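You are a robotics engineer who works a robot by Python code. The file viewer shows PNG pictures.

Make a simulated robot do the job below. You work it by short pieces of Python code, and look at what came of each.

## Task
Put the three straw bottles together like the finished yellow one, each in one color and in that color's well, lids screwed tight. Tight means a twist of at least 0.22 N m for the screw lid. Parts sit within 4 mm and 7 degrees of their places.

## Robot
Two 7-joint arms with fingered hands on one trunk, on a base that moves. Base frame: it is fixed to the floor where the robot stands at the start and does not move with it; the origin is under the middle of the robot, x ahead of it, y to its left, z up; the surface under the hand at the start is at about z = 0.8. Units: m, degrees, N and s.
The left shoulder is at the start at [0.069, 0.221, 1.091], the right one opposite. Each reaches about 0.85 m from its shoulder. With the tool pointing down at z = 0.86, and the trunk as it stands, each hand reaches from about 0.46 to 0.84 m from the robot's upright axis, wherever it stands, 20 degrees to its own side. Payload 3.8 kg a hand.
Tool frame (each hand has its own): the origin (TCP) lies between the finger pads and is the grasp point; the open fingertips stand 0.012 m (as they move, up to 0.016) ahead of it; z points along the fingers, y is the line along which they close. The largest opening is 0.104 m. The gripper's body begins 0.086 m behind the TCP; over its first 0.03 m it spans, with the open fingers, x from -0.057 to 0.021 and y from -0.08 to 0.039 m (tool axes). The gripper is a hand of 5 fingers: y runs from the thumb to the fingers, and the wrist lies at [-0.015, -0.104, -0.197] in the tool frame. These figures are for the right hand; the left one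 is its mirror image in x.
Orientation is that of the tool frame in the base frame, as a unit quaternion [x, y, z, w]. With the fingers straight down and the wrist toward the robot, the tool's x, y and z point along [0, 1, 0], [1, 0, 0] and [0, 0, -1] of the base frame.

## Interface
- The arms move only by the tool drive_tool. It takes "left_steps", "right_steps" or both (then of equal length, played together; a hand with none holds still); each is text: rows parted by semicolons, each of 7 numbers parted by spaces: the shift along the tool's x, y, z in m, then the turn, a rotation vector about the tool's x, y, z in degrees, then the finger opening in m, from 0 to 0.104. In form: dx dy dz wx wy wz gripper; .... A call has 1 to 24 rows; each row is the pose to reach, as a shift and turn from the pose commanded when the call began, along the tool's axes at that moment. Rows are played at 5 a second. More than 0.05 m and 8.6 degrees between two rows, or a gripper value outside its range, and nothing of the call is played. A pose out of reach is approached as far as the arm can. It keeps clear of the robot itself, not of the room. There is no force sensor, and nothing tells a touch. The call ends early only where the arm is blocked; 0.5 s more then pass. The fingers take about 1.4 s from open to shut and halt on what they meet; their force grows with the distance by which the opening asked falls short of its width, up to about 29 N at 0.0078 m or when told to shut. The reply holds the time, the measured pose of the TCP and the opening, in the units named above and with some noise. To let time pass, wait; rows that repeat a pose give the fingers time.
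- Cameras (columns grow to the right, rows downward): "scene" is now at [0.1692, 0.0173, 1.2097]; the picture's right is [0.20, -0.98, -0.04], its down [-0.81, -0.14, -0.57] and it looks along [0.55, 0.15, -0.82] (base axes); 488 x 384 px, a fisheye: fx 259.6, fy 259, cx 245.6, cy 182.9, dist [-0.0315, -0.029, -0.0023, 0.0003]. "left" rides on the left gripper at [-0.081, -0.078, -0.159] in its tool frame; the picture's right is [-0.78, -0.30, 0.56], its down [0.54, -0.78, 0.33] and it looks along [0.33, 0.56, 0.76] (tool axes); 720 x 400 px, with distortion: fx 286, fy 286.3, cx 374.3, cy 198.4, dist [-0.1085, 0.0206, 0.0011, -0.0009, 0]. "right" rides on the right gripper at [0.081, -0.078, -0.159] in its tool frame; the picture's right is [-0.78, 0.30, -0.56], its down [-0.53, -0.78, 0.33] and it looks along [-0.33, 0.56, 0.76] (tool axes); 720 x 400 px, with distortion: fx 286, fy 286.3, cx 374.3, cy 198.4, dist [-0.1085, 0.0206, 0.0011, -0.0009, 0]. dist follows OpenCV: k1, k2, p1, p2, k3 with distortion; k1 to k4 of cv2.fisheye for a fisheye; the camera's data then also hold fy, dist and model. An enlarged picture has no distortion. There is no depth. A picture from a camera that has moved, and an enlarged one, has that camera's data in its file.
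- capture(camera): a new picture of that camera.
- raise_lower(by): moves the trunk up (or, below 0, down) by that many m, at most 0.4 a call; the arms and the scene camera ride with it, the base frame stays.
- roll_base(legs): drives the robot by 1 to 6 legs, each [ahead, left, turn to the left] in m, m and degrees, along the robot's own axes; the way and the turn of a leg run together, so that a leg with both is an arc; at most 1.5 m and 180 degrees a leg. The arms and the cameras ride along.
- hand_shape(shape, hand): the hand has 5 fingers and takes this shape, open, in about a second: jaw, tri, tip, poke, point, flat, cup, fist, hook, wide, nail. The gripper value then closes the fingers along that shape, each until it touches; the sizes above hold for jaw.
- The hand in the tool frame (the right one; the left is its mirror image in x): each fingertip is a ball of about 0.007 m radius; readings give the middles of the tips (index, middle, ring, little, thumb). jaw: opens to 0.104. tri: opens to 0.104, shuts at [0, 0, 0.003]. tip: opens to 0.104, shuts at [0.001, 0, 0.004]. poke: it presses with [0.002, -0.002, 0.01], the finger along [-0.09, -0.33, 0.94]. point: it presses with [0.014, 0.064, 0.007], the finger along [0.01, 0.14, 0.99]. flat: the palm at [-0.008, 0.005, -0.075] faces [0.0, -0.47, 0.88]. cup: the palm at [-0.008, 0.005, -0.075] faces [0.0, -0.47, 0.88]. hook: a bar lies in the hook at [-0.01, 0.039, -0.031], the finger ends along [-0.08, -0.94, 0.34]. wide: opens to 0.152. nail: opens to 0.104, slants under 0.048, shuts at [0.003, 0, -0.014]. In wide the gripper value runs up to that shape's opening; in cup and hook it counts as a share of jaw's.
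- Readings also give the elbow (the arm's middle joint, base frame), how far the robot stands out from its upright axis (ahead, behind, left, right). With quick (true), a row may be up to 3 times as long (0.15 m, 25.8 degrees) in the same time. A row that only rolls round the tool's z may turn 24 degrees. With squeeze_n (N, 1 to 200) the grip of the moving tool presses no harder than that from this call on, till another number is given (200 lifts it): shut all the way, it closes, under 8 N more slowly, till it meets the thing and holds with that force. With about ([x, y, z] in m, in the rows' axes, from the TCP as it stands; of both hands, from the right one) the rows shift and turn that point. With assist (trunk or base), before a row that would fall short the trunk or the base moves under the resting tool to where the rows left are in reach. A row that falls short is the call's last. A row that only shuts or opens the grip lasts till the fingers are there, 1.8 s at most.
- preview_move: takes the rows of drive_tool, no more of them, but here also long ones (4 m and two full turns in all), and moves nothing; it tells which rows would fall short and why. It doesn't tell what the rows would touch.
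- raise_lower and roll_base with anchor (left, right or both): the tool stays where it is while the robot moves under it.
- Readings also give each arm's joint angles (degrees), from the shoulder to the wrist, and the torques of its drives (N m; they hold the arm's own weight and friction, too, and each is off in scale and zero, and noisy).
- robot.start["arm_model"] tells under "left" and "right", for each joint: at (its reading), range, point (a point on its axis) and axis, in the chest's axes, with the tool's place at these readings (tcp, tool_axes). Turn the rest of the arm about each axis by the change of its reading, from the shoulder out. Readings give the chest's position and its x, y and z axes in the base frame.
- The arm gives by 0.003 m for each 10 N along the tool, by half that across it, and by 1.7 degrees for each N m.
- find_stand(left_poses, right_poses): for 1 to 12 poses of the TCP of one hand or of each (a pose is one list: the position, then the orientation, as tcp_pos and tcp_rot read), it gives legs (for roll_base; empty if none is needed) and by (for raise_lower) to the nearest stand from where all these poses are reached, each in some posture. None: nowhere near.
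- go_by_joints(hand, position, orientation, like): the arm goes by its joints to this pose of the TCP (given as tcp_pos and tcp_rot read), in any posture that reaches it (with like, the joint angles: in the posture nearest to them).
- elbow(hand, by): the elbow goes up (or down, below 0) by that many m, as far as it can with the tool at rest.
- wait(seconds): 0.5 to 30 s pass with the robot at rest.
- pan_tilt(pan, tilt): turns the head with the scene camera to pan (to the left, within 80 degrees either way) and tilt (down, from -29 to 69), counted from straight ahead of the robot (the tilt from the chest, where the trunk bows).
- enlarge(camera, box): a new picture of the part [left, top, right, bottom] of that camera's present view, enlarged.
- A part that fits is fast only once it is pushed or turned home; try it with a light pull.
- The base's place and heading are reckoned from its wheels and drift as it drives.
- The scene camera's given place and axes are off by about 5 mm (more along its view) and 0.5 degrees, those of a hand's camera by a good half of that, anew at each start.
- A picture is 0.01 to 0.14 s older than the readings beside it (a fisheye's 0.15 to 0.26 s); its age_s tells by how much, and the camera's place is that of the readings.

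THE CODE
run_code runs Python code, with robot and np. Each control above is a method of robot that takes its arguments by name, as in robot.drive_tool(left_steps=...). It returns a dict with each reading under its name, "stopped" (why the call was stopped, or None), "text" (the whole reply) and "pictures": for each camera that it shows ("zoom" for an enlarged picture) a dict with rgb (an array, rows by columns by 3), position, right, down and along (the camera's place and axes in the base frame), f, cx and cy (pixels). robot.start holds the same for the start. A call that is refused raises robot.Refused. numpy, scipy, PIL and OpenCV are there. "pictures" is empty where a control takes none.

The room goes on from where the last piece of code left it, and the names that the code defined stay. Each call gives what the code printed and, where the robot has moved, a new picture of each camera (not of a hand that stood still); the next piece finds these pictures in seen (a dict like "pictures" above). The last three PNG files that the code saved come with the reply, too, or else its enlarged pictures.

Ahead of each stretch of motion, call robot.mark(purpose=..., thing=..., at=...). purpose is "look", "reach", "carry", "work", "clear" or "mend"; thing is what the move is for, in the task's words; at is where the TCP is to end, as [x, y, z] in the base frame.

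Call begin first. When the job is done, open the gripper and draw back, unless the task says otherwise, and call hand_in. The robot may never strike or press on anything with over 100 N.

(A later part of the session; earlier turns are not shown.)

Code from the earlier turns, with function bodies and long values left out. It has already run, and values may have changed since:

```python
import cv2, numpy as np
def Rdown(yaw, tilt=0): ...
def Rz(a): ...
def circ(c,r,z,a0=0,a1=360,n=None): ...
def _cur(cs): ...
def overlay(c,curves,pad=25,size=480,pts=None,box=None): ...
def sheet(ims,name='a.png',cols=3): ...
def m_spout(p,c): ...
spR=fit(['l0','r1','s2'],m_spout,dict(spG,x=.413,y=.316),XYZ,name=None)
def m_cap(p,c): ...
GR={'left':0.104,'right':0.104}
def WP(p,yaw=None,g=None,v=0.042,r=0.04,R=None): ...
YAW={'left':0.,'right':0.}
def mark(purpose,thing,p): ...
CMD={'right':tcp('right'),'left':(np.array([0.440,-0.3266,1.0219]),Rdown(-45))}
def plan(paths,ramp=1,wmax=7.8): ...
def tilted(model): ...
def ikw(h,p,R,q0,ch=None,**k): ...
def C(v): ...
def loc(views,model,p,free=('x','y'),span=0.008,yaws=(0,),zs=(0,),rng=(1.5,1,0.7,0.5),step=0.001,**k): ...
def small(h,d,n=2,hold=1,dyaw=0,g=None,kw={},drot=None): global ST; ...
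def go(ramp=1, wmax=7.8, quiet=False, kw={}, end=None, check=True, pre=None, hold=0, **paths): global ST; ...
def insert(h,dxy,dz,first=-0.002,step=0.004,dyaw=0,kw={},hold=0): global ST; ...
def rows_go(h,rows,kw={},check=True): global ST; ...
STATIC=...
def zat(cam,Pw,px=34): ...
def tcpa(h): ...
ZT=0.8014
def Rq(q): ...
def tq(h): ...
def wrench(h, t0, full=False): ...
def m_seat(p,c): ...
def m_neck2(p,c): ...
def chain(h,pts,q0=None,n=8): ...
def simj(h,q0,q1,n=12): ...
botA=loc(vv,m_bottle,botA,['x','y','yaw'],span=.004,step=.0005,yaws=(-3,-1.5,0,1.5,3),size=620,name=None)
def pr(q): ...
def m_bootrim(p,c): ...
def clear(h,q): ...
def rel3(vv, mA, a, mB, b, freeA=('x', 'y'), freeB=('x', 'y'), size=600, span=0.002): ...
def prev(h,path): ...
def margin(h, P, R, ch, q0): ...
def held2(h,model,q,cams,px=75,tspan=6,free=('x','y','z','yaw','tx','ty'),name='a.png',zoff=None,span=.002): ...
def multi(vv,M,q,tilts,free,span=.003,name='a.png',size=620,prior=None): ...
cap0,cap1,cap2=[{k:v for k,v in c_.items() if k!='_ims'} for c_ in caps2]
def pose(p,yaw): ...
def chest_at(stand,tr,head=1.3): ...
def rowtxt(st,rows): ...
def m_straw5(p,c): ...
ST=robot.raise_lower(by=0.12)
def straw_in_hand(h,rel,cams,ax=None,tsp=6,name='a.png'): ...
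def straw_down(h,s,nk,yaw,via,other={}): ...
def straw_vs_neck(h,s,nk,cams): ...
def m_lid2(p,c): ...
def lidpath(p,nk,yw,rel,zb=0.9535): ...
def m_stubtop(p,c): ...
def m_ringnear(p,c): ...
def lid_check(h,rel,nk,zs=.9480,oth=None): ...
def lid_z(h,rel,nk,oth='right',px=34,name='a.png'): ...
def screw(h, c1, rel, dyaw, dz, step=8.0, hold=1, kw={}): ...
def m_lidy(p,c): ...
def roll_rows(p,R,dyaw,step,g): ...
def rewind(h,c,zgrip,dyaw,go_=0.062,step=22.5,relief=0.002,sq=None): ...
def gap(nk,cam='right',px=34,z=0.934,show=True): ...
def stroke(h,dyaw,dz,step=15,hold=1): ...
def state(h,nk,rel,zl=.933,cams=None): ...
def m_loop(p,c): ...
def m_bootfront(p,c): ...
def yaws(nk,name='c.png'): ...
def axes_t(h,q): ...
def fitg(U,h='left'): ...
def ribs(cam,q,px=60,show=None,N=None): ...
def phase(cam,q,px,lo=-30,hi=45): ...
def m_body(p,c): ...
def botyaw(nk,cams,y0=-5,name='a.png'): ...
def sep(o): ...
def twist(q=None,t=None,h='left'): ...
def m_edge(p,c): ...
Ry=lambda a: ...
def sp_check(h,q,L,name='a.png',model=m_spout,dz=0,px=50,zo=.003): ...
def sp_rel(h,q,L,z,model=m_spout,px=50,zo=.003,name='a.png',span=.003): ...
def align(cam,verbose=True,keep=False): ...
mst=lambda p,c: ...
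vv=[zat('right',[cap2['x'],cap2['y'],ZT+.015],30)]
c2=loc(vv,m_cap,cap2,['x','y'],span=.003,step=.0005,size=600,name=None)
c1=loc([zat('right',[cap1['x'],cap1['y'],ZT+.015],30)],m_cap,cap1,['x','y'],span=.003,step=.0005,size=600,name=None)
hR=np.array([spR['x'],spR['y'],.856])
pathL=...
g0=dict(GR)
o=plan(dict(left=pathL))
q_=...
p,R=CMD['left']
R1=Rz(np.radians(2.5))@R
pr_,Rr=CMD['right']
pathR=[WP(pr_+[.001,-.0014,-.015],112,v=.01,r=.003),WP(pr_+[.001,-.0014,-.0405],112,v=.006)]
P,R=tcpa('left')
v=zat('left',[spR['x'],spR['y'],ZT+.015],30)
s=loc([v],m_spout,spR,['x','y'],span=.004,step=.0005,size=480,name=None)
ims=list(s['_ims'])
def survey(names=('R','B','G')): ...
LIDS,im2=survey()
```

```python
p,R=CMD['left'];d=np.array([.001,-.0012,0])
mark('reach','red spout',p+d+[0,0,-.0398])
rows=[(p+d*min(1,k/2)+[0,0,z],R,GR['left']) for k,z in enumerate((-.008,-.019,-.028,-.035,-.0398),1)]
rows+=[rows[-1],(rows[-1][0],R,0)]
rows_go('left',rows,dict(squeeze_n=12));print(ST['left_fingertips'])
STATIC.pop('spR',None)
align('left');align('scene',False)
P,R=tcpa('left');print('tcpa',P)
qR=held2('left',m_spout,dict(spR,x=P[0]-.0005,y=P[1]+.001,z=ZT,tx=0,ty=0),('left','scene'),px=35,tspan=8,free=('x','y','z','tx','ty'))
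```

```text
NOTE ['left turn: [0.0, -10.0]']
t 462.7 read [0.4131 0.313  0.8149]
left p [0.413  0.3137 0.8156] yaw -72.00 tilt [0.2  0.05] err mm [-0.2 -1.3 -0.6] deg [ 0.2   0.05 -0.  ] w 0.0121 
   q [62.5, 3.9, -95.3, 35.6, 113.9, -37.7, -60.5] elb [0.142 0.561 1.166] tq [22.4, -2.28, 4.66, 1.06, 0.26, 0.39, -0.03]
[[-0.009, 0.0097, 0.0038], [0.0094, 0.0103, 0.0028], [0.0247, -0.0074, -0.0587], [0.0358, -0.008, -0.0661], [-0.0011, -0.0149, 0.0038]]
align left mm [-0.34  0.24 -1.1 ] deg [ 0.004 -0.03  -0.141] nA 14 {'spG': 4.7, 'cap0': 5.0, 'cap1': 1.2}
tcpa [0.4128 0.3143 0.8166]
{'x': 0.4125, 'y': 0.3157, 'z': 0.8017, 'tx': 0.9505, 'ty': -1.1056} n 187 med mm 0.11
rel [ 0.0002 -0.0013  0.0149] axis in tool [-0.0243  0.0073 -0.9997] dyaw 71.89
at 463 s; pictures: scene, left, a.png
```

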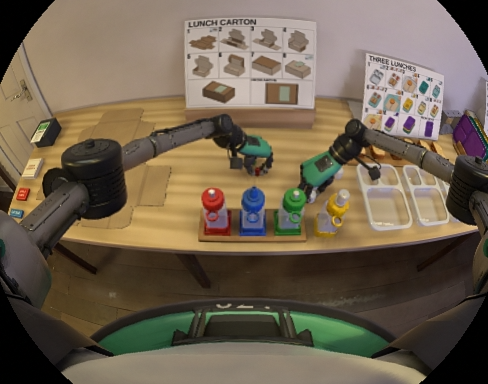

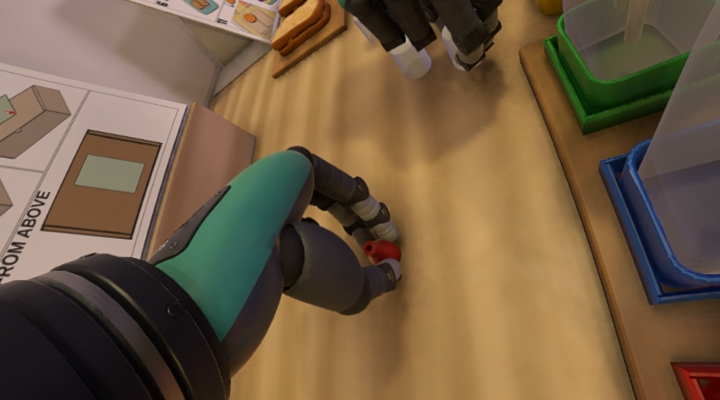

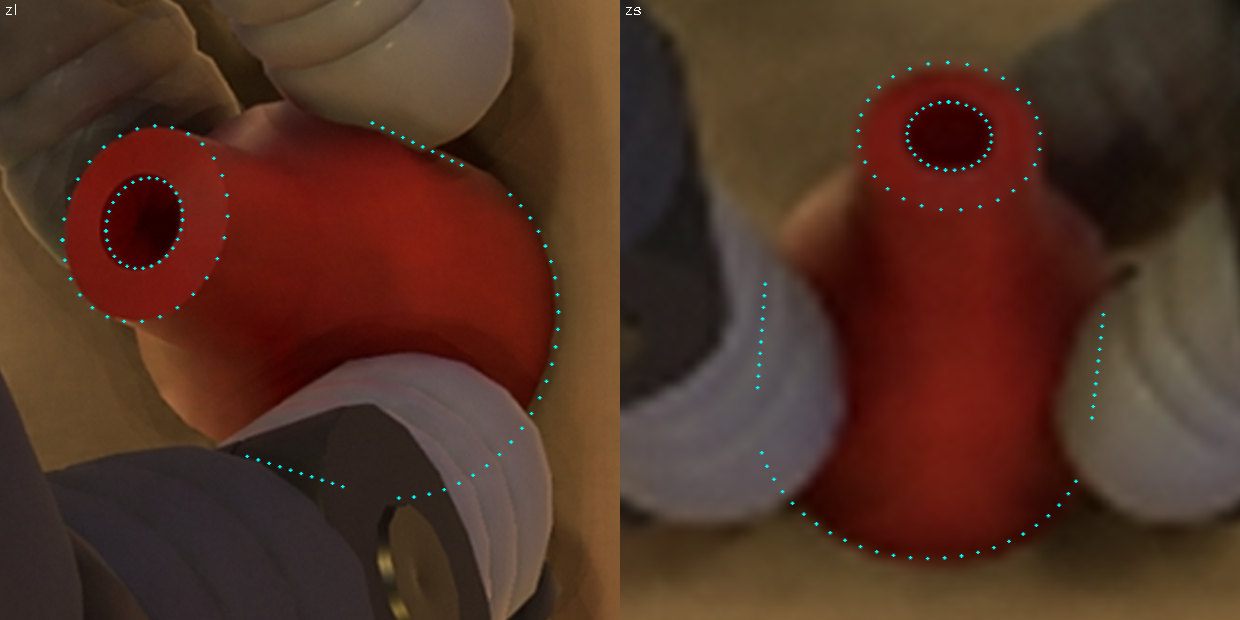

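```python
p,R=CMD['left'];relS=qR['rel'];LIDR=dict(LIDS['R']);LIDB=dict(LIDS['B']);LIDG=dict(LIDS['G'])
tp=np.array([LIDR['x']+.0003,LIDR['y']+.0008,.976])-R@relS
path=[WP(p+[0,0,.02],-72,v=.012,r=.005),WP(p+[-.003,.003,.10],-72,r=.03),WP([.35,.37,1.005],-73,r=.04),WP(tp+[.008,-.002,.028],-74,r=.014),WP(tp,-74,v=.012)]
o=plan(dict(left=path));q_=np.array(ST['left_joint angles'],float)
for r in o['left'][1]:
    q_,ok=ikw('left',r[0],r[1],q_);c=clear('left',q_);print(np.round(r[0],3),ok,c[2]['R'],c[2]['B'])
mark('carry','red spout',tp)
go(left=path);print(ST['left_fingertips'])
STATIC['LIDB']=m_lid2
def hover_check(h,q,L,rel,model=m_spout,px=50,zo=.003):
    align(h);align('scene',False)
    P,R=tcpa(h);o=P+R@rel;print('pred',o)
    vv=[zat(h,o+[0,0,zo],px),zat('scene',o,16)]
    M=tilted(model);q={k:v for k,v in q.items() if k not in('_ims','rel','Rrel')};q.update(x=o[0],y=o[1],z=o[2],tx=0,ty=0)
    q=multi(vv,M,q,[(a,b) for a in(-4,0,4) for b in(-4,0,4)],['x','y','z','tx','ty'],name=None,prior=dict(z=.002,tx=8,ty=8));pr({k:q[k] for k in('x','y','z','tx','ty')})
    d=rel3(vv,M,q,m_lid2,L,span=.003,size=800);print('over boss %.1f'%((d[2]-.0252)*1e3));return q,d
q,d=hover_check('left',spR,LIDR,relS)
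```

```text
[0.413 0.315 0.822] True (0.115, 0.074) (0.158, 0.061)
[0.413 0.315 0.834] True (0.125, 0.076) (0.165, 0.064)
[0.412 0.316 0.873] True (0.154, 0.092) (0.185, 0.083)
[0.407 0.321 0.913] True (0.183, 0.117) (0.208, 0.113)
[0.39  0.335 0.946] True (0.204, 0.137) (0.228, 0.141)
[0.369 0.353 0.976] True (0.222, 0.161) (0.25, 0.172)
[0.343 0.372 1.001] True (0.238, 0.185) (0.27, 0.2)
[0.308 0.39  1.011] True (0.244, 0.197) (0.28, 0.22)
[0.272 0.407 1.016] True (0.25, 0.211) (0.291, 0.24)
[0.249 0.417 1.008] True (0.246, 0.212) (0.29, 0.245)
[0.246 0.418 0.996] True (0.235, 0.204) (0.281, 0.238)
[0.244 0.419 0.991] True (0.231, 0.199) (0.277, 0.235)
  NOTE ['left turn: [170.0, 0.0]']
t 465.6 12 rows
left p [0.2416 0.417  0.992 ] yaw -73.98 tilt [0.02 0.29] err mm [-2.4 -1.6  1.1] deg [0.02 0.29 0.02] w 0.0114 
   q [95.1, 53.3, -115.8, 119.2, 89.4, -32.8, -13.0] elb [0.081 0.791 1.312] tq [17.04, -1.05, 6.93, 0.68, 0.06, 0.94, -0.15]
[[-0.0087, 0.0093, 0.003], [0.0091, 0.0108, 0.0043], [0.0251, -0.0045, -0.0654], [0.0367, -0.0053, -0.0708], [-0.001, -0.0146, 0.0024]]
align left mm [-0.69 -1.39 -0.69] deg [-0.033 -0.071 -0.198] nA 33 {'yel2': 0.1, 'cap0': 3.4, 'cap1': 0.4, 'LIDG': 0.1, 'LIDB': 0.1}
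pred [0.2412 0.4174 0.9785]
{'x': 0.2423, 'y': 0.4161, 'z': 0.978, 'tx': 0.4681, 'ty': 0.598}
zl A 0.2422 0.4162 B 0.2431 0.4193 A-B [-0.9 -3.2] slope [ 0.63 -0.33]
zs A 0.2404 0.4166 B 0.2437 0.4192 A-B [-3.3 -2.6] slope [0.66 0.17]
A-B mm [-2.4 -2.9] dz 47.2 res [-1.2  0.1  1.2 -0.1]
over boss 22.0
at 466 s; pictures: scene, left, a.png
```

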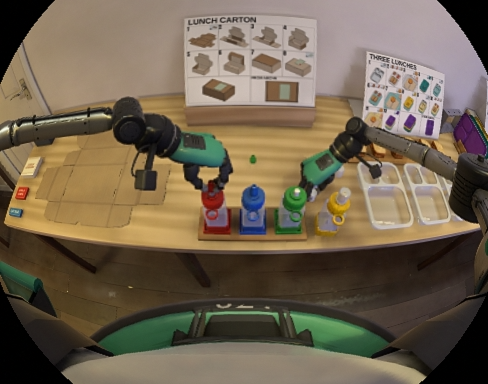

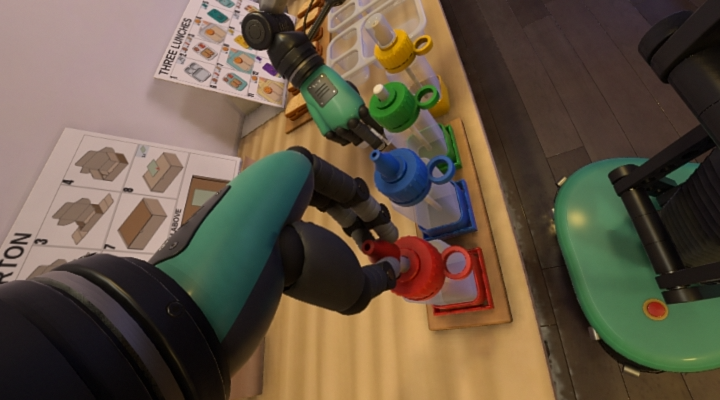

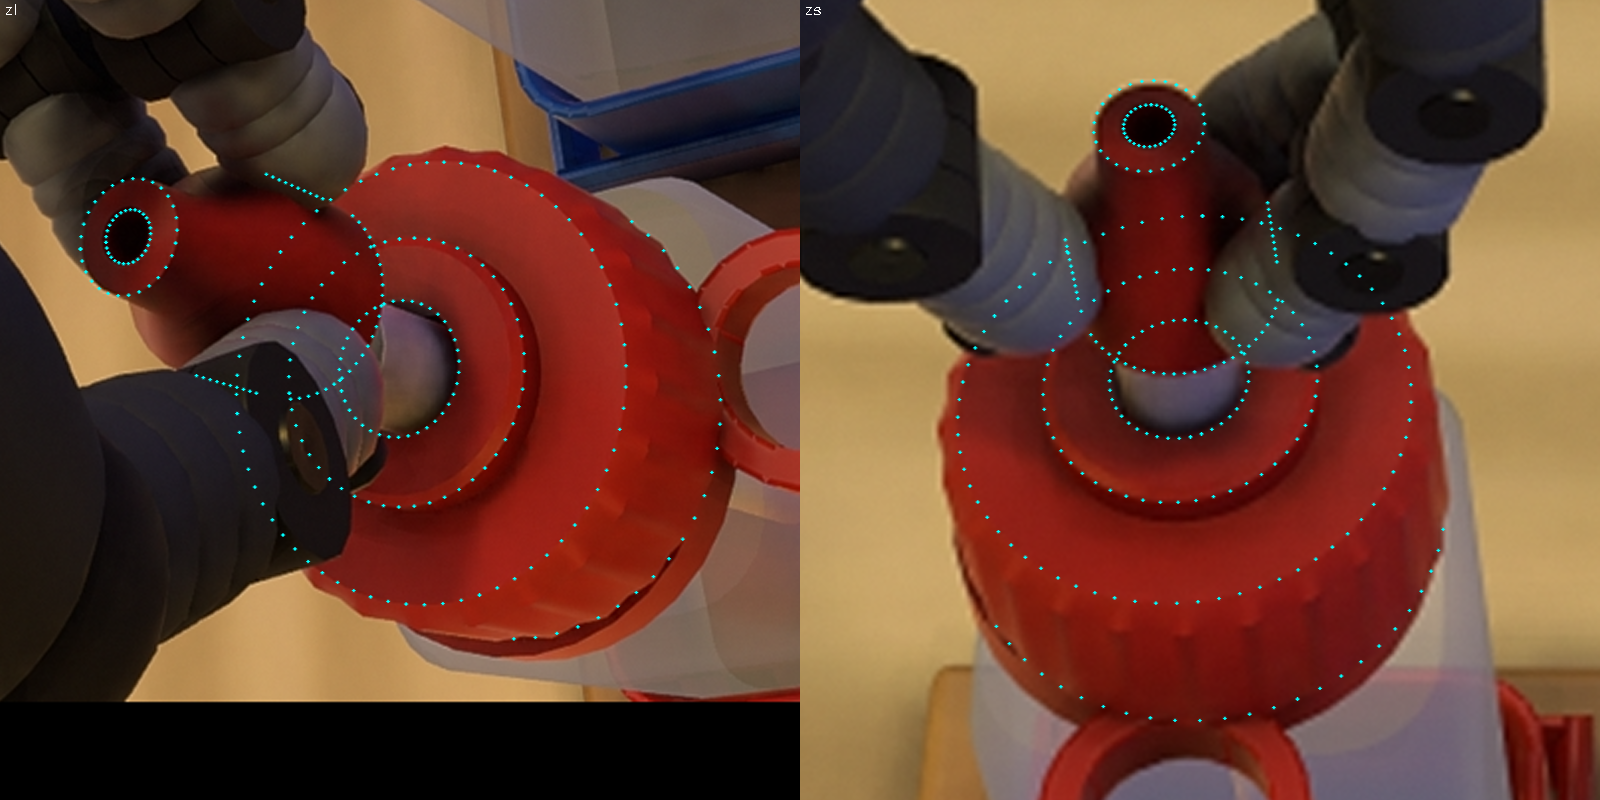

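```python
small('left',(.0017,.0033,-.0035),n=2,hold=1)
q,d=hover_check('left',spR,LIDR,relS)
```

```text
NOTE ['left turn: [170.0, 0.0]']
t 466.5 read [0.2453 0.4207 0.9879]
left p [0.245  0.4202 0.9882] yaw -73.92 tilt [-0.03  0.14] err mm [-0.7 -1.6  0.8] deg [-0.03  0.14  0.08] w 0.012 
   q [94.5, 53.7, -115.8, 118.5, 90.2, -32.6, -14.8] elb [0.078 0.789 1.311] tq [15.45, 0.11, 6.84, 1.22, 0.04, 0.76, -0.16]
align left mm [ 0.29 -0.37 -1.02] deg [-0.085  0.071 -0.133] nA 35 {'yel2': 0.1, 'cap0': 5.7, 'cap1': 2.4, 'LIDG': 0.2, 'LIDB': 0.1}
pred [0.2437 0.422  0.9738]
{'x': 0.2453, 'y': 0.4201, 'z': 0.9731, 'tx': -0.4707, 'ty': 0.6418}
zl A 0.2453 0.4201 B 0.2431 0.4191 A-B [2.2 1. ] slope [ 0.63 -0.34]
zs A 0.2453 0.4201 B 0.2434 0.4192 A-B [1.9 0.9] slope [0.66 0.17]
A-B mm [2.2 1. ] dz 41.7 res [-0.1 -0.   0.1  0. ]
over boss 16.5
at 467 s; pictures: scene, left, a.png
```

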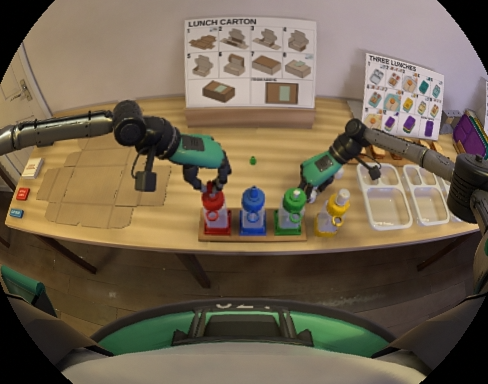

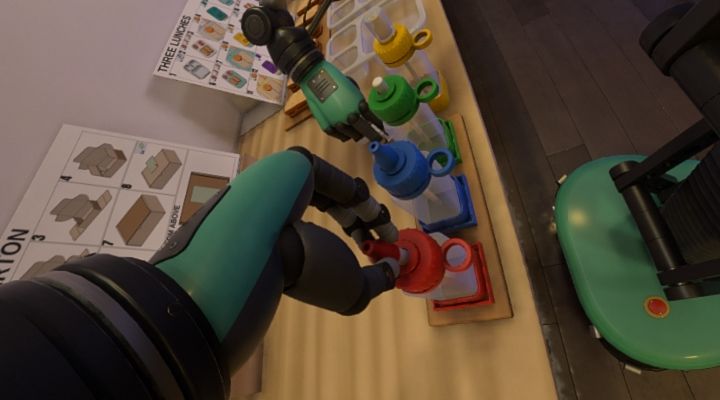

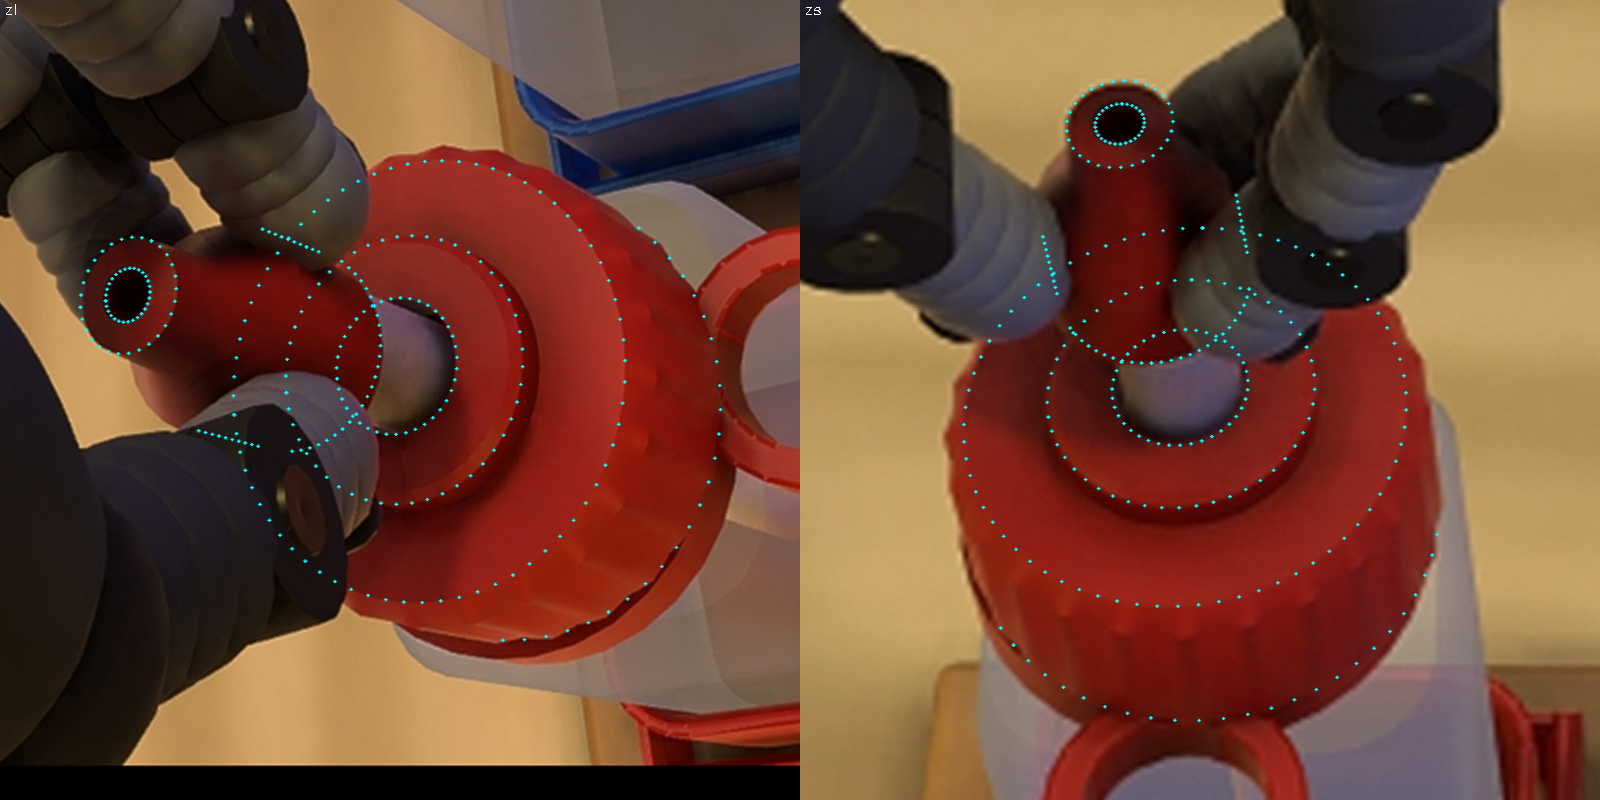

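```python
t0=tq('left')
p,R=CMD['left'];dd=np.array([-.0019,-.0009,0])
rows=[(p+dd,R,0),(p+dd+[0,0,-.001],R,0)]+[(p+dd+[0,0,z],R,0) for z in(-.004,-.007,-.010)]
rows_go('left',rows)
wrench('left',t0);print(ST['left_fingertips'])
align('left',False);align('scene',False)
d=sp_rel('left',dict(q,tx=0,ty=0),LIDR,.965);print('over boss %.1f'%((d[2]-.0252)*1e3))
```

```text
NOTE ['left turn: [170.0, 0.0]']
t 467.9 read [0.2432 0.4182 0.9782]
left p [0.2419 0.4187 0.9773] yaw -74.02 tilt [0.03 0.18] err mm [-1.8 -2.2 -0.1] deg [ 0.03  0.18 -0.02] w 0.0118 
   q [93.3, 53.1, -116.2, 118.1, 88.3, -31.5, -13.8] elb [0.08  0.787 1.302] tq [14.53, -0.19, 5.74, 0.49, 0.09, 0.5, -0.11]
F [ 0.2 -0.1 -2.8] M [-0.02  0.09  0.03]
[[-0.0091, 0.0087, 0.003], [0.0091, 0.0108, 0.0043], [0.0251, -0.0045, -0.0654], [0.0367, -0.0053, -0.0708], [-0.0001, -0.0145, 0.002]]
zl A 0.2425 0.4190 B 0.2420 0.4196 A-B [ 0.5 -0.6] slope [ 0.63 -0.34]
zs A 0.2431 0.4184 B 0.2419 0.4194 A-B [ 1.2 -1. ] slope [0.65 0.16]
A-B mm [ 1.1 -0.8] dz 33.3 res [ 0.3 -0.1 -0.3  0.1]
over boss 8.1
at 468 s; pictures: scene, left, a.png
```

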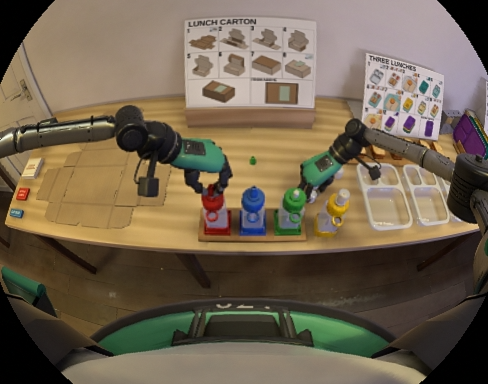

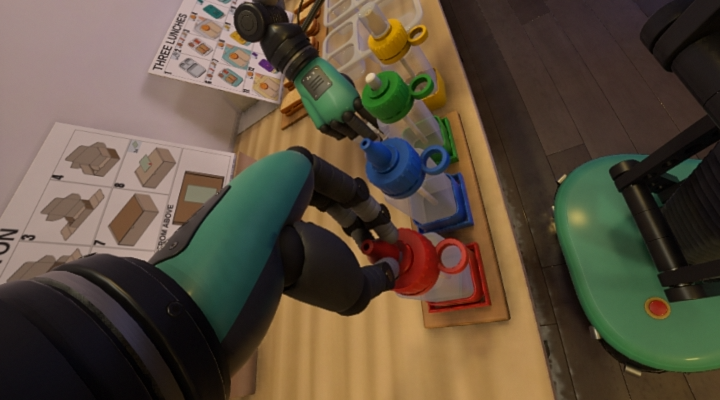

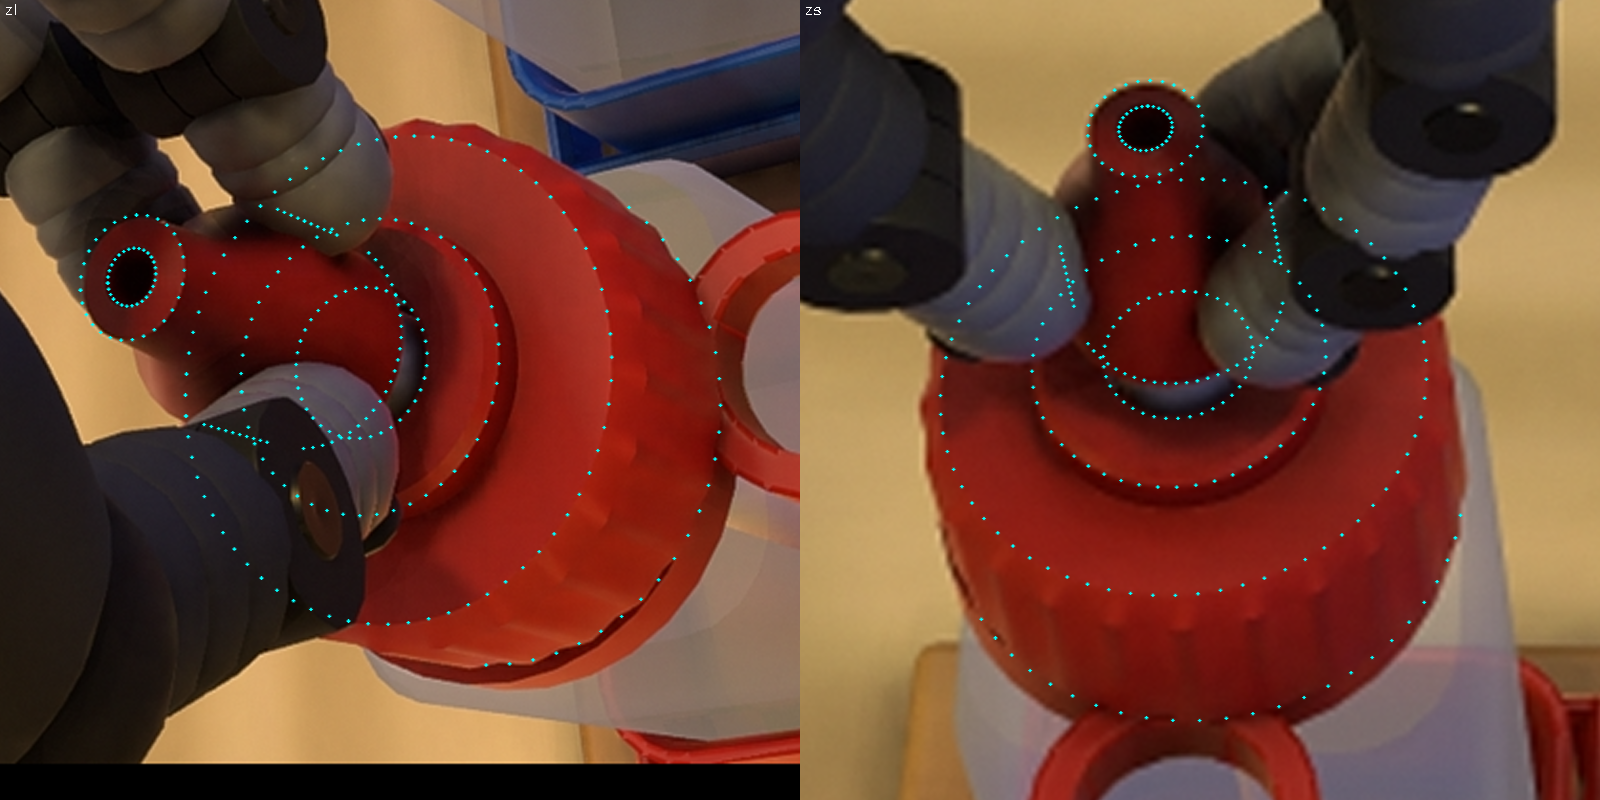

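```python
mark('work','red spout',CMD['left'][0]+[0,0,-.0145])
insert('left',(.0012,.0006),-0.0145,first=-0.003,step=0.003,hold=1)
wrench('left',t0);print(ST['left_fingertips'])
align('left',False);align('scene',False)
d=sp_rel('left',dict(q,tx=0,ty=0),LIDR,.958);print('over boss %.1f'%((d[2]-.0252)*1e3))
```

```text
NOTE ['left turn: [170.0, 0.0]']
t 469.3 read [0.2457 0.4184 0.9687]
left p [0.2463 0.4196 0.9689] yaw -74.00 tilt [-0.14 -0.11] err mm [ 1.3 -2.   6. ] deg [-0.14 -0.11  0.  ] w 0.0124 
   q [91.8, 52.3, -116.2, 116.6, 88.0, -30.5, -14.7] elb [0.085 0.785 1.299] tq [10.48, -0.51, 3.26, 0.05, -0.24, -0.39, -0.15]
F [  0.3  -0.4 -11.6] M [0.05 0.09 0.05]
[[-0.0091, 0.0087, 0.003], [0.0105, 0.0092, 0.0027], [0.0251, -0.0045, -0.0654], [0.0367, -0.0053, -0.0708], [-0.0001, -0.0145, 0.002]]
zl A 0.2451 0.4194 B 0.2447 0.4194 A-B [ 0.4 -0.1] slope [ 0.65 -0.34]
zs A 0.2453 0.4186 B 0.2425 0.4189 A-B [ 2.8 -0.3] slope [0.64 0.16]
A-B mm [ 1.8 -0.2] dz 26.5 res [ 1.2 -0.  -1.2  0. ]
over boss 1.3
at 469 s; pictures: scene, left, a.png
```

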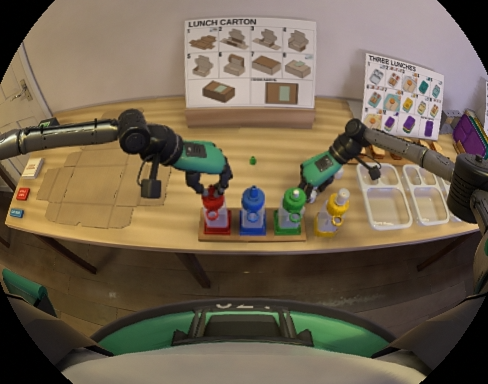

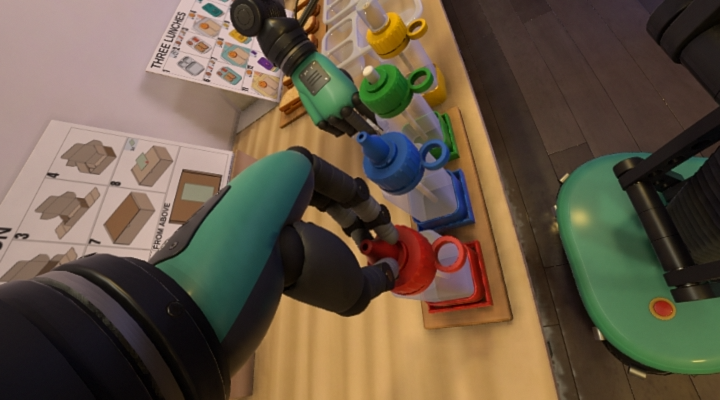

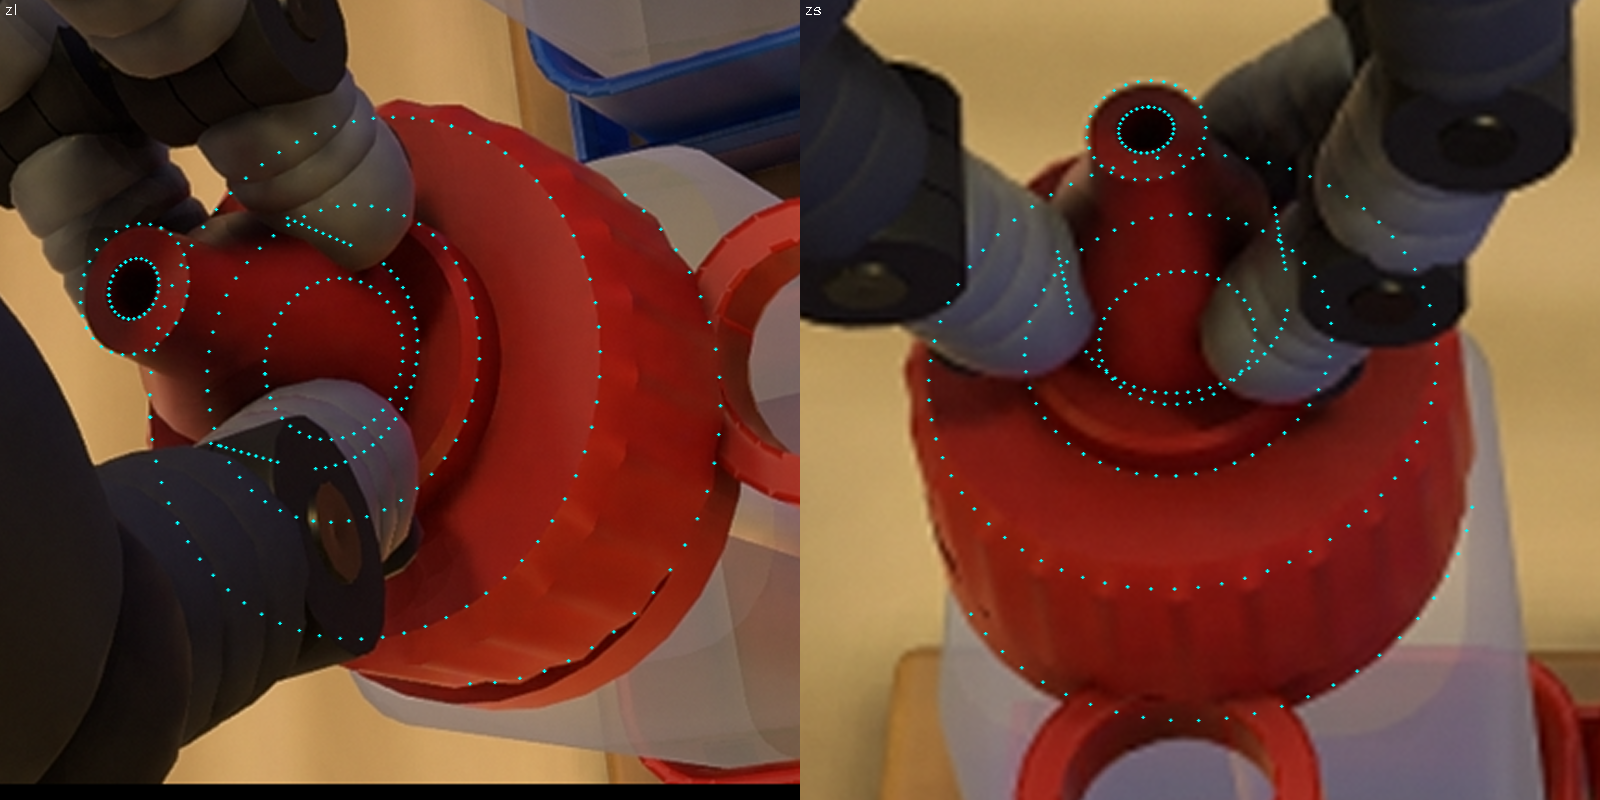

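```python
align('right',False);P,R=tcpa('right')
qC=held2('right',m_cap,dict(cap2,x=P[0]+.0004,y=P[1]-.001,z=P[2]-.0215,tx=0,ty=0),('right',),px=35,tspan=6,free=('x','y','z','tx','ty'))
relC=qC['rel']
p,R=CMD['right'];yw=97
tpC=np.array([LIDB['x']+.0003,LIDB['y']+.001,.981])-Rdown(yw)@relC
pathR=[WP(p+[0,0,.02],112,v=.014,r=.005),WP(p+[0,.002,.12],111,r=.03),WP([.305,.23,1.03],105,r=.04),WP(tpC+[.006,-.008,.036],yw,r=.014),WP(tpC,yw,v=.014)]
pl=CMD['left'][0]+[0,0,.006]
pathL=[WP(pl+[0,0,.04],-74,v=.02,r=.015),WP([.27,.60,1.04],-74)]
o=plan(dict(right=pathR,left=pathL));print(sep(o))
q_=np.array(ST['right_joint angles'],float)
for r,l_ in zip(o['right'][1],o['left'][1]):
    q_,ok=ikw('right',r[0],r[1],q_);c=clear('right',q_);print(np.round(r[0],3),round(r[3]),ok,c[2]['yel'],c[2]['G'],'| L',np.round(l_[0],3))
print(prev('right',pathR),prev('left',pathL))
```

```text
{'x': 0.3259, 'y': 0.1667, 'z': 0.8006, 'tx': -3.3894, 'ty': -1.1285} n 64 med mm 0.04
rel [-0.0019 -0.0009  0.0232] axis in tool [-0.0007  0.0651 -0.9979] dyaw -112.01
[0.29 0.29 0.29 0.28 0.27 0.27 0.26 0.25 0.23 0.22 0.24 0.26 0.27]
[0.326 0.165 0.829] 112 True (0.136, 0.073) (0.204, 0.168) | L [0.245 0.422 0.968]
[0.326 0.165 0.844] 112 True (0.146, 0.077) (0.21, 0.169) | L [0.245 0.422 0.979]
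[0.326 0.166 0.883] 112 True (0.17, 0.097) (0.225, 0.179) | L [0.245 0.422 0.99 ]
[0.326 0.167 0.921] 111 True (0.198, 0.126) (0.245, 0.195) | L [0.245 0.423 1.001]
[0.322 0.179 0.958] 110 True (0.221, 0.152) (0.259, 0.207) | L [0.247 0.436 1.011]
[0.315 0.201 0.989] 108 True (0.239, 0.176) (0.268, 0.214) | L [0.25  0.458 1.015]
[0.305 0.225 1.018] 106 True (0.258, 0.202) (0.277, 0.224) | L [0.253 0.479 1.019]
[0.289 0.257 1.032] 103 True (0.265, 0.217) (0.275, 0.226) | L [0.256 0.501 1.023]
[0.269 0.29  1.036] 100 True (0.267, 0.227) (0.266, 0.225) | L [0.259 0.523 1.027]
[0.25  0.321 1.037] 97 True (0.269, 0.242) (0.261, 0.227) | L [0.262 0.545 1.03 ]
[0.245 0.328 1.023] 97 True (0.256, 0.233) (0.246, 0.214) | L [0.265 0.567 1.034]
[0.243 0.331 1.01 ] 97 True (0.245, 0.223) (0.233, 0.203) | L [0.268 0.589 1.038]
[0.242 0.333 1.004] 97 True (0.24, 0.219) (0.227, 0.197) | L [0.27 0.6  1.04]
(13, 'every row is in reach') (8, 'every row is in reach')
at 469 s; pictures: scene, a.png
```

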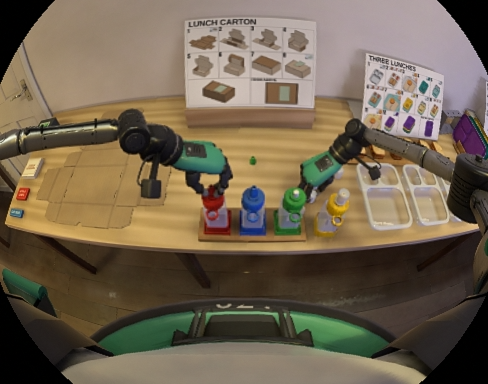

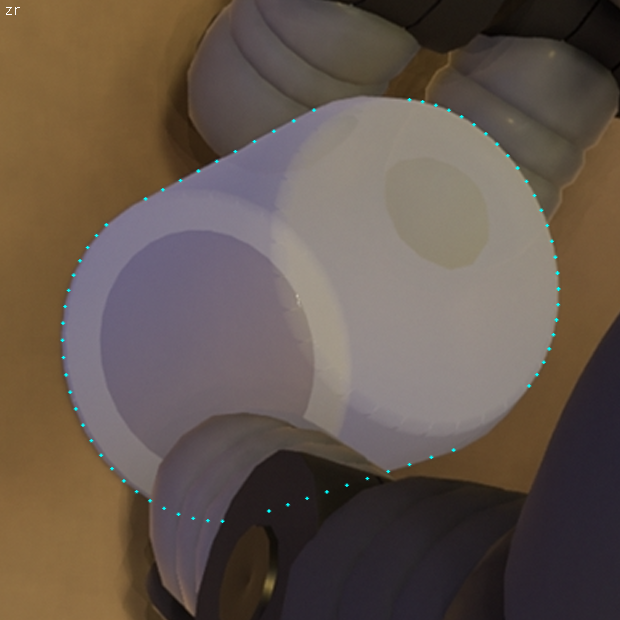

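```python
relC=np.array([-.001,-.0012,.0225])
tpC=np.array([LIDB['x']+.0003,LIDB['y']+.001,.982])-Rdown(yw)@relC
pathR[-2]=WP(tpC+[.006,-.008,.036],yw,r=.014);pathR[-1]=WP(tpC,yw,v=.014)
p,R=CMD['left'];p1=p+[-.0005,0,.005]
mark('clear','red spout',[.27,.60,1.04])
rows_go('left',[(p1,R,0),(p1,R,.04)])
mark('carry','clear cap',tpC)
go(right=pathR,left=pathL,hold=1);print(ST['right_fingertips'])
STATIC.pop('LIDB',None)
```

```text
NOTE ['left turn: [170.0, 0.0]']
t 471.3 read [0.2453 0.4188 0.9687]
left p [0.2456 0.4193 0.968 ] yaw -74.06 tilt [0.05 0.21] err mm [ 1.1 -2.3  0.1] deg [ 0.05  0.21 -0.06] w 0.0395 
   q [91.8, 52.4, -116.2, 116.8, 88.0, -30.8, -14.5] elb [0.085 0.785 1.299] tq [16.59, 0.26, 7.26, 0.97, 0.08, 0.8, -0.18]
  NOTE ['left turn: [150.0, -180.0]', 'right turn: [180.0, -150.0]']
t 474.6 14 rows
right p [0.2436 0.3315 1.0059] yaw 96.86 tilt [-0.01  0.05] err mm [ 0.9 -1.5  1.4] deg [-0.01  0.05 -0.14] w 0.0148 
   q [81.9, 44.4, -97.6, 109.2, 103.1, -48.6, -41.2] elb [ 0.117 -0.053  1.272] tq [16.26, 1.38, 6.06, 0.04, 0.53, 0.43, 0.14]
left p [0.2697 0.5974 1.0395] yaw -73.99 tilt [0.07 0.27] err mm [-0.3 -2.6 -0.5] deg [0.07 0.27 0.01] w 0.0395 
   q [97.2, 78.2, -109.1, 111.2, 116.8, -52.2, -54.7] elb [-0.028  0.85   1.311] tq [13.88, -0.52, 7.51, 0.62, 0.32, 0.42, -0.12]
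[[0.0082, 0.0138, 0.0038], [-0.0095, 0.0145, 0.0038], [-0.025, -0.0046, -0.0664], [-0.0367, -0.005, -0.0714], [-0.0011, -0.0178, 0.0034]]
at 475 s; pictures: scene, right, left
```

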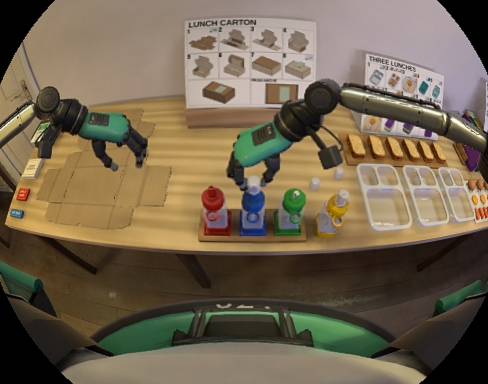

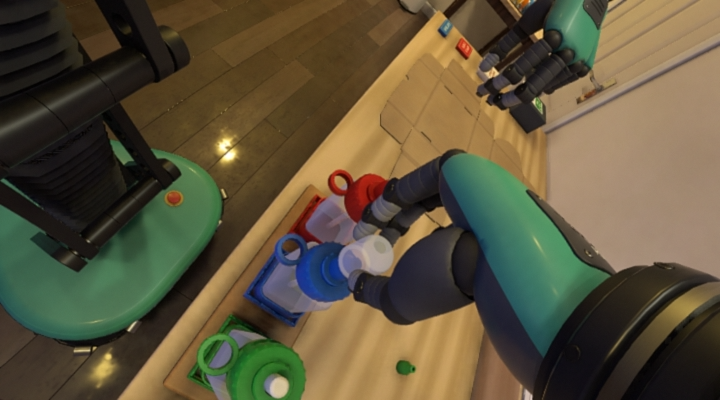

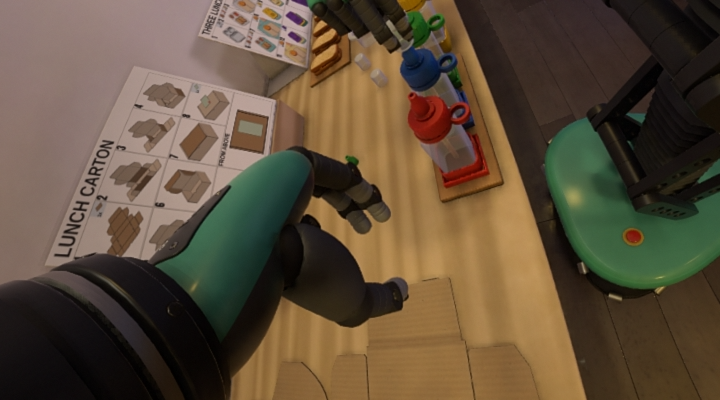

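```python
def m_cap2(p,c):
    xy=np.array([p['x'],p['y']])
    return m_cap(p,c)+[circ(xy,p.get('ri',.0098),p['z'],n=40)]
LIDR={k:v for k,v in LIDR.items() if k!='_ims'}
capM={k:v for k,v in cap2.items() if k!='_ims'};capM['ri']=.0098
q,d=hover_check('right',capM,LIDB,relC,model=m_cap2,px=55,zo=0)
```

```text
align right mm [-0.37 -1.03  0.68] deg [ 0.087 -0.028  0.005] nA 0 {'spG': 0.1}
pred [0.2437 0.3316 0.983 ]
{'x': 0.2441, 'y': 0.3324, 'z': 0.9825, 'tx': 0.5808, 'ty': -1.29}
zr A 0.2441 0.3324 B 0.2445 0.3313 A-B [-0.4  1.2] slope [0.45 0.53]
zs A 0.2434 0.3321 B 0.2434 0.3311 A-B [-0.1  1. ] slope [ 0.68 -0.03]
A-B mm [-0.4  1. ] dz 51.7 res [ 0.1  0.  -0.1 -0. ]
over boss 26.5
at 475 s; pictures: a.png
```

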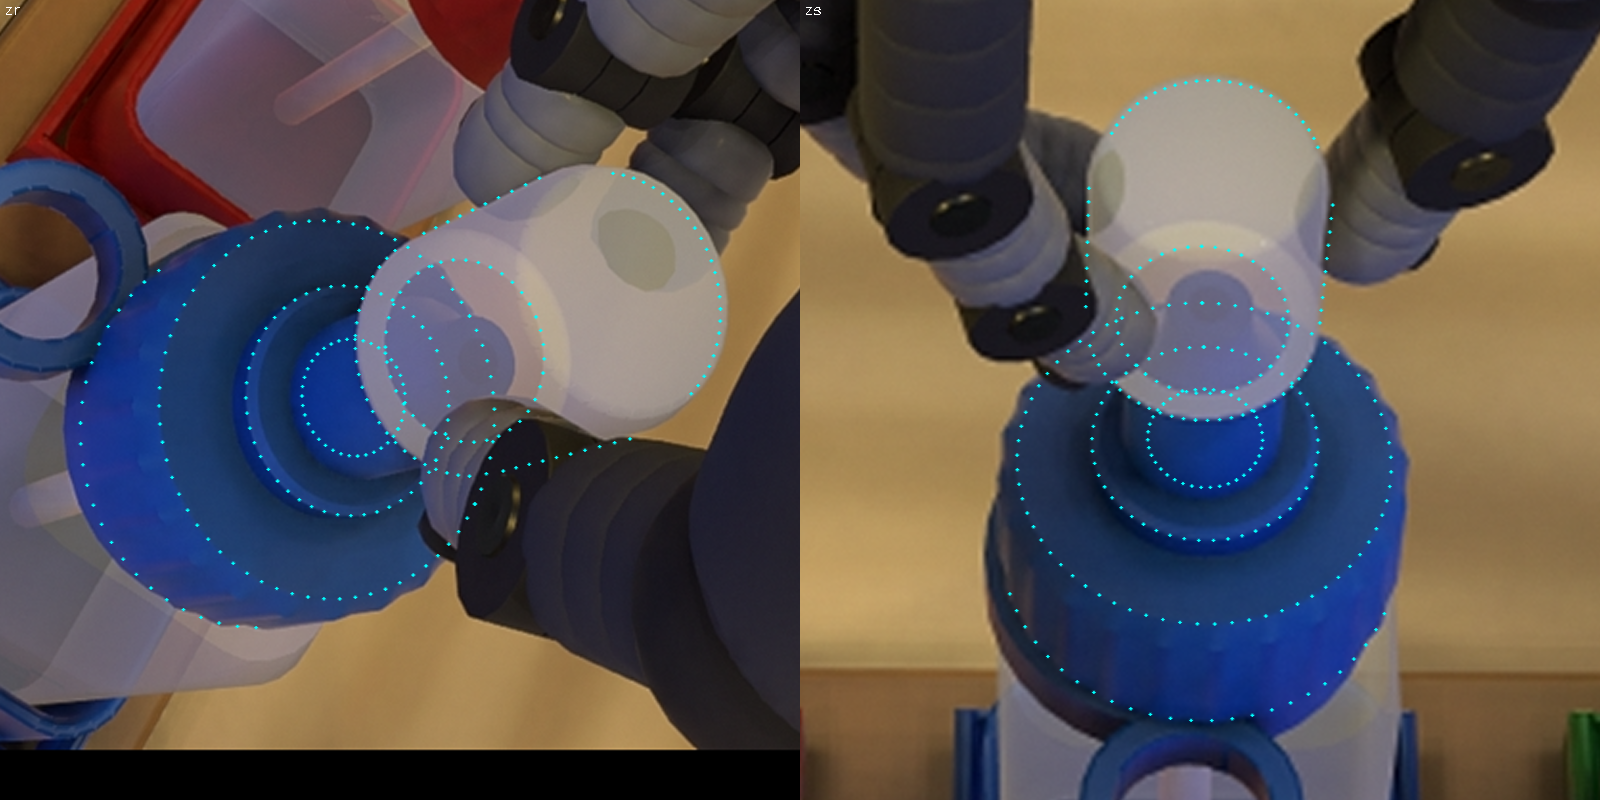

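```python
t0=tq('right')
mark('carry','clear cap',CMD['right'][0]+[0,0,-.0265])
insert('right',(.0003,-.0009),-0.021,first=-0.003,step=0.0045)
wrench('right',t0);print(ST['right_fingertips'])
align('right',False);align('scene',False)
d=sp_rel('right',dict(q,tx=0,ty=0),LIDB,.9625,model=m_cap2,px=55,zo=0);print('over boss %.1f'%((d[2]-.0252)*1e3))
```

```text
NOTE ['right turn: [180.0, -150.0]']
t 476.1 read [0.2444 0.3316 0.9844]
right p [0.2439 0.33   0.984 ] yaw 96.93 tilt [-0.02  0.08] err mm [ 1.  -2.2  0.5] deg [-0.02  0.08 -0.07] w 0.0174 
   q [79.5, 43.6, -98.2, 107.3, 101.9, -47.1, -42.8] elb [ 0.119 -0.051  1.258] tq [15.44, 0.42, 5.99, 0.27, 0.49, 0.48, 0.18]
F [-0.   1.3 -1.5] M [-0.07 -0.   -0.02]
[[0.0082, 0.0138, 0.0038], [-0.0095, 0.0145, 0.0038], [-0.025, -0.0046, -0.0664], [-0.0367, -0.005, -0.0714], [-0.0003, -0.0167, 0.0025]]
zr A 0.2440 0.3313 B 0.2435 0.3307 A-B [0.5 0.5] slope [0.45 0.54]
zs A 0.2440 0.3318 B 0.2432 0.3311 A-B [0.8 0.6] slope [ 0.65 -0.03]
A-B mm [0.7 0.6] dz 31.3 res [ 0.2  0.1 -0.2 -0.1]
over boss 6.1
at 476 s; pictures: scene, right, a.png
```

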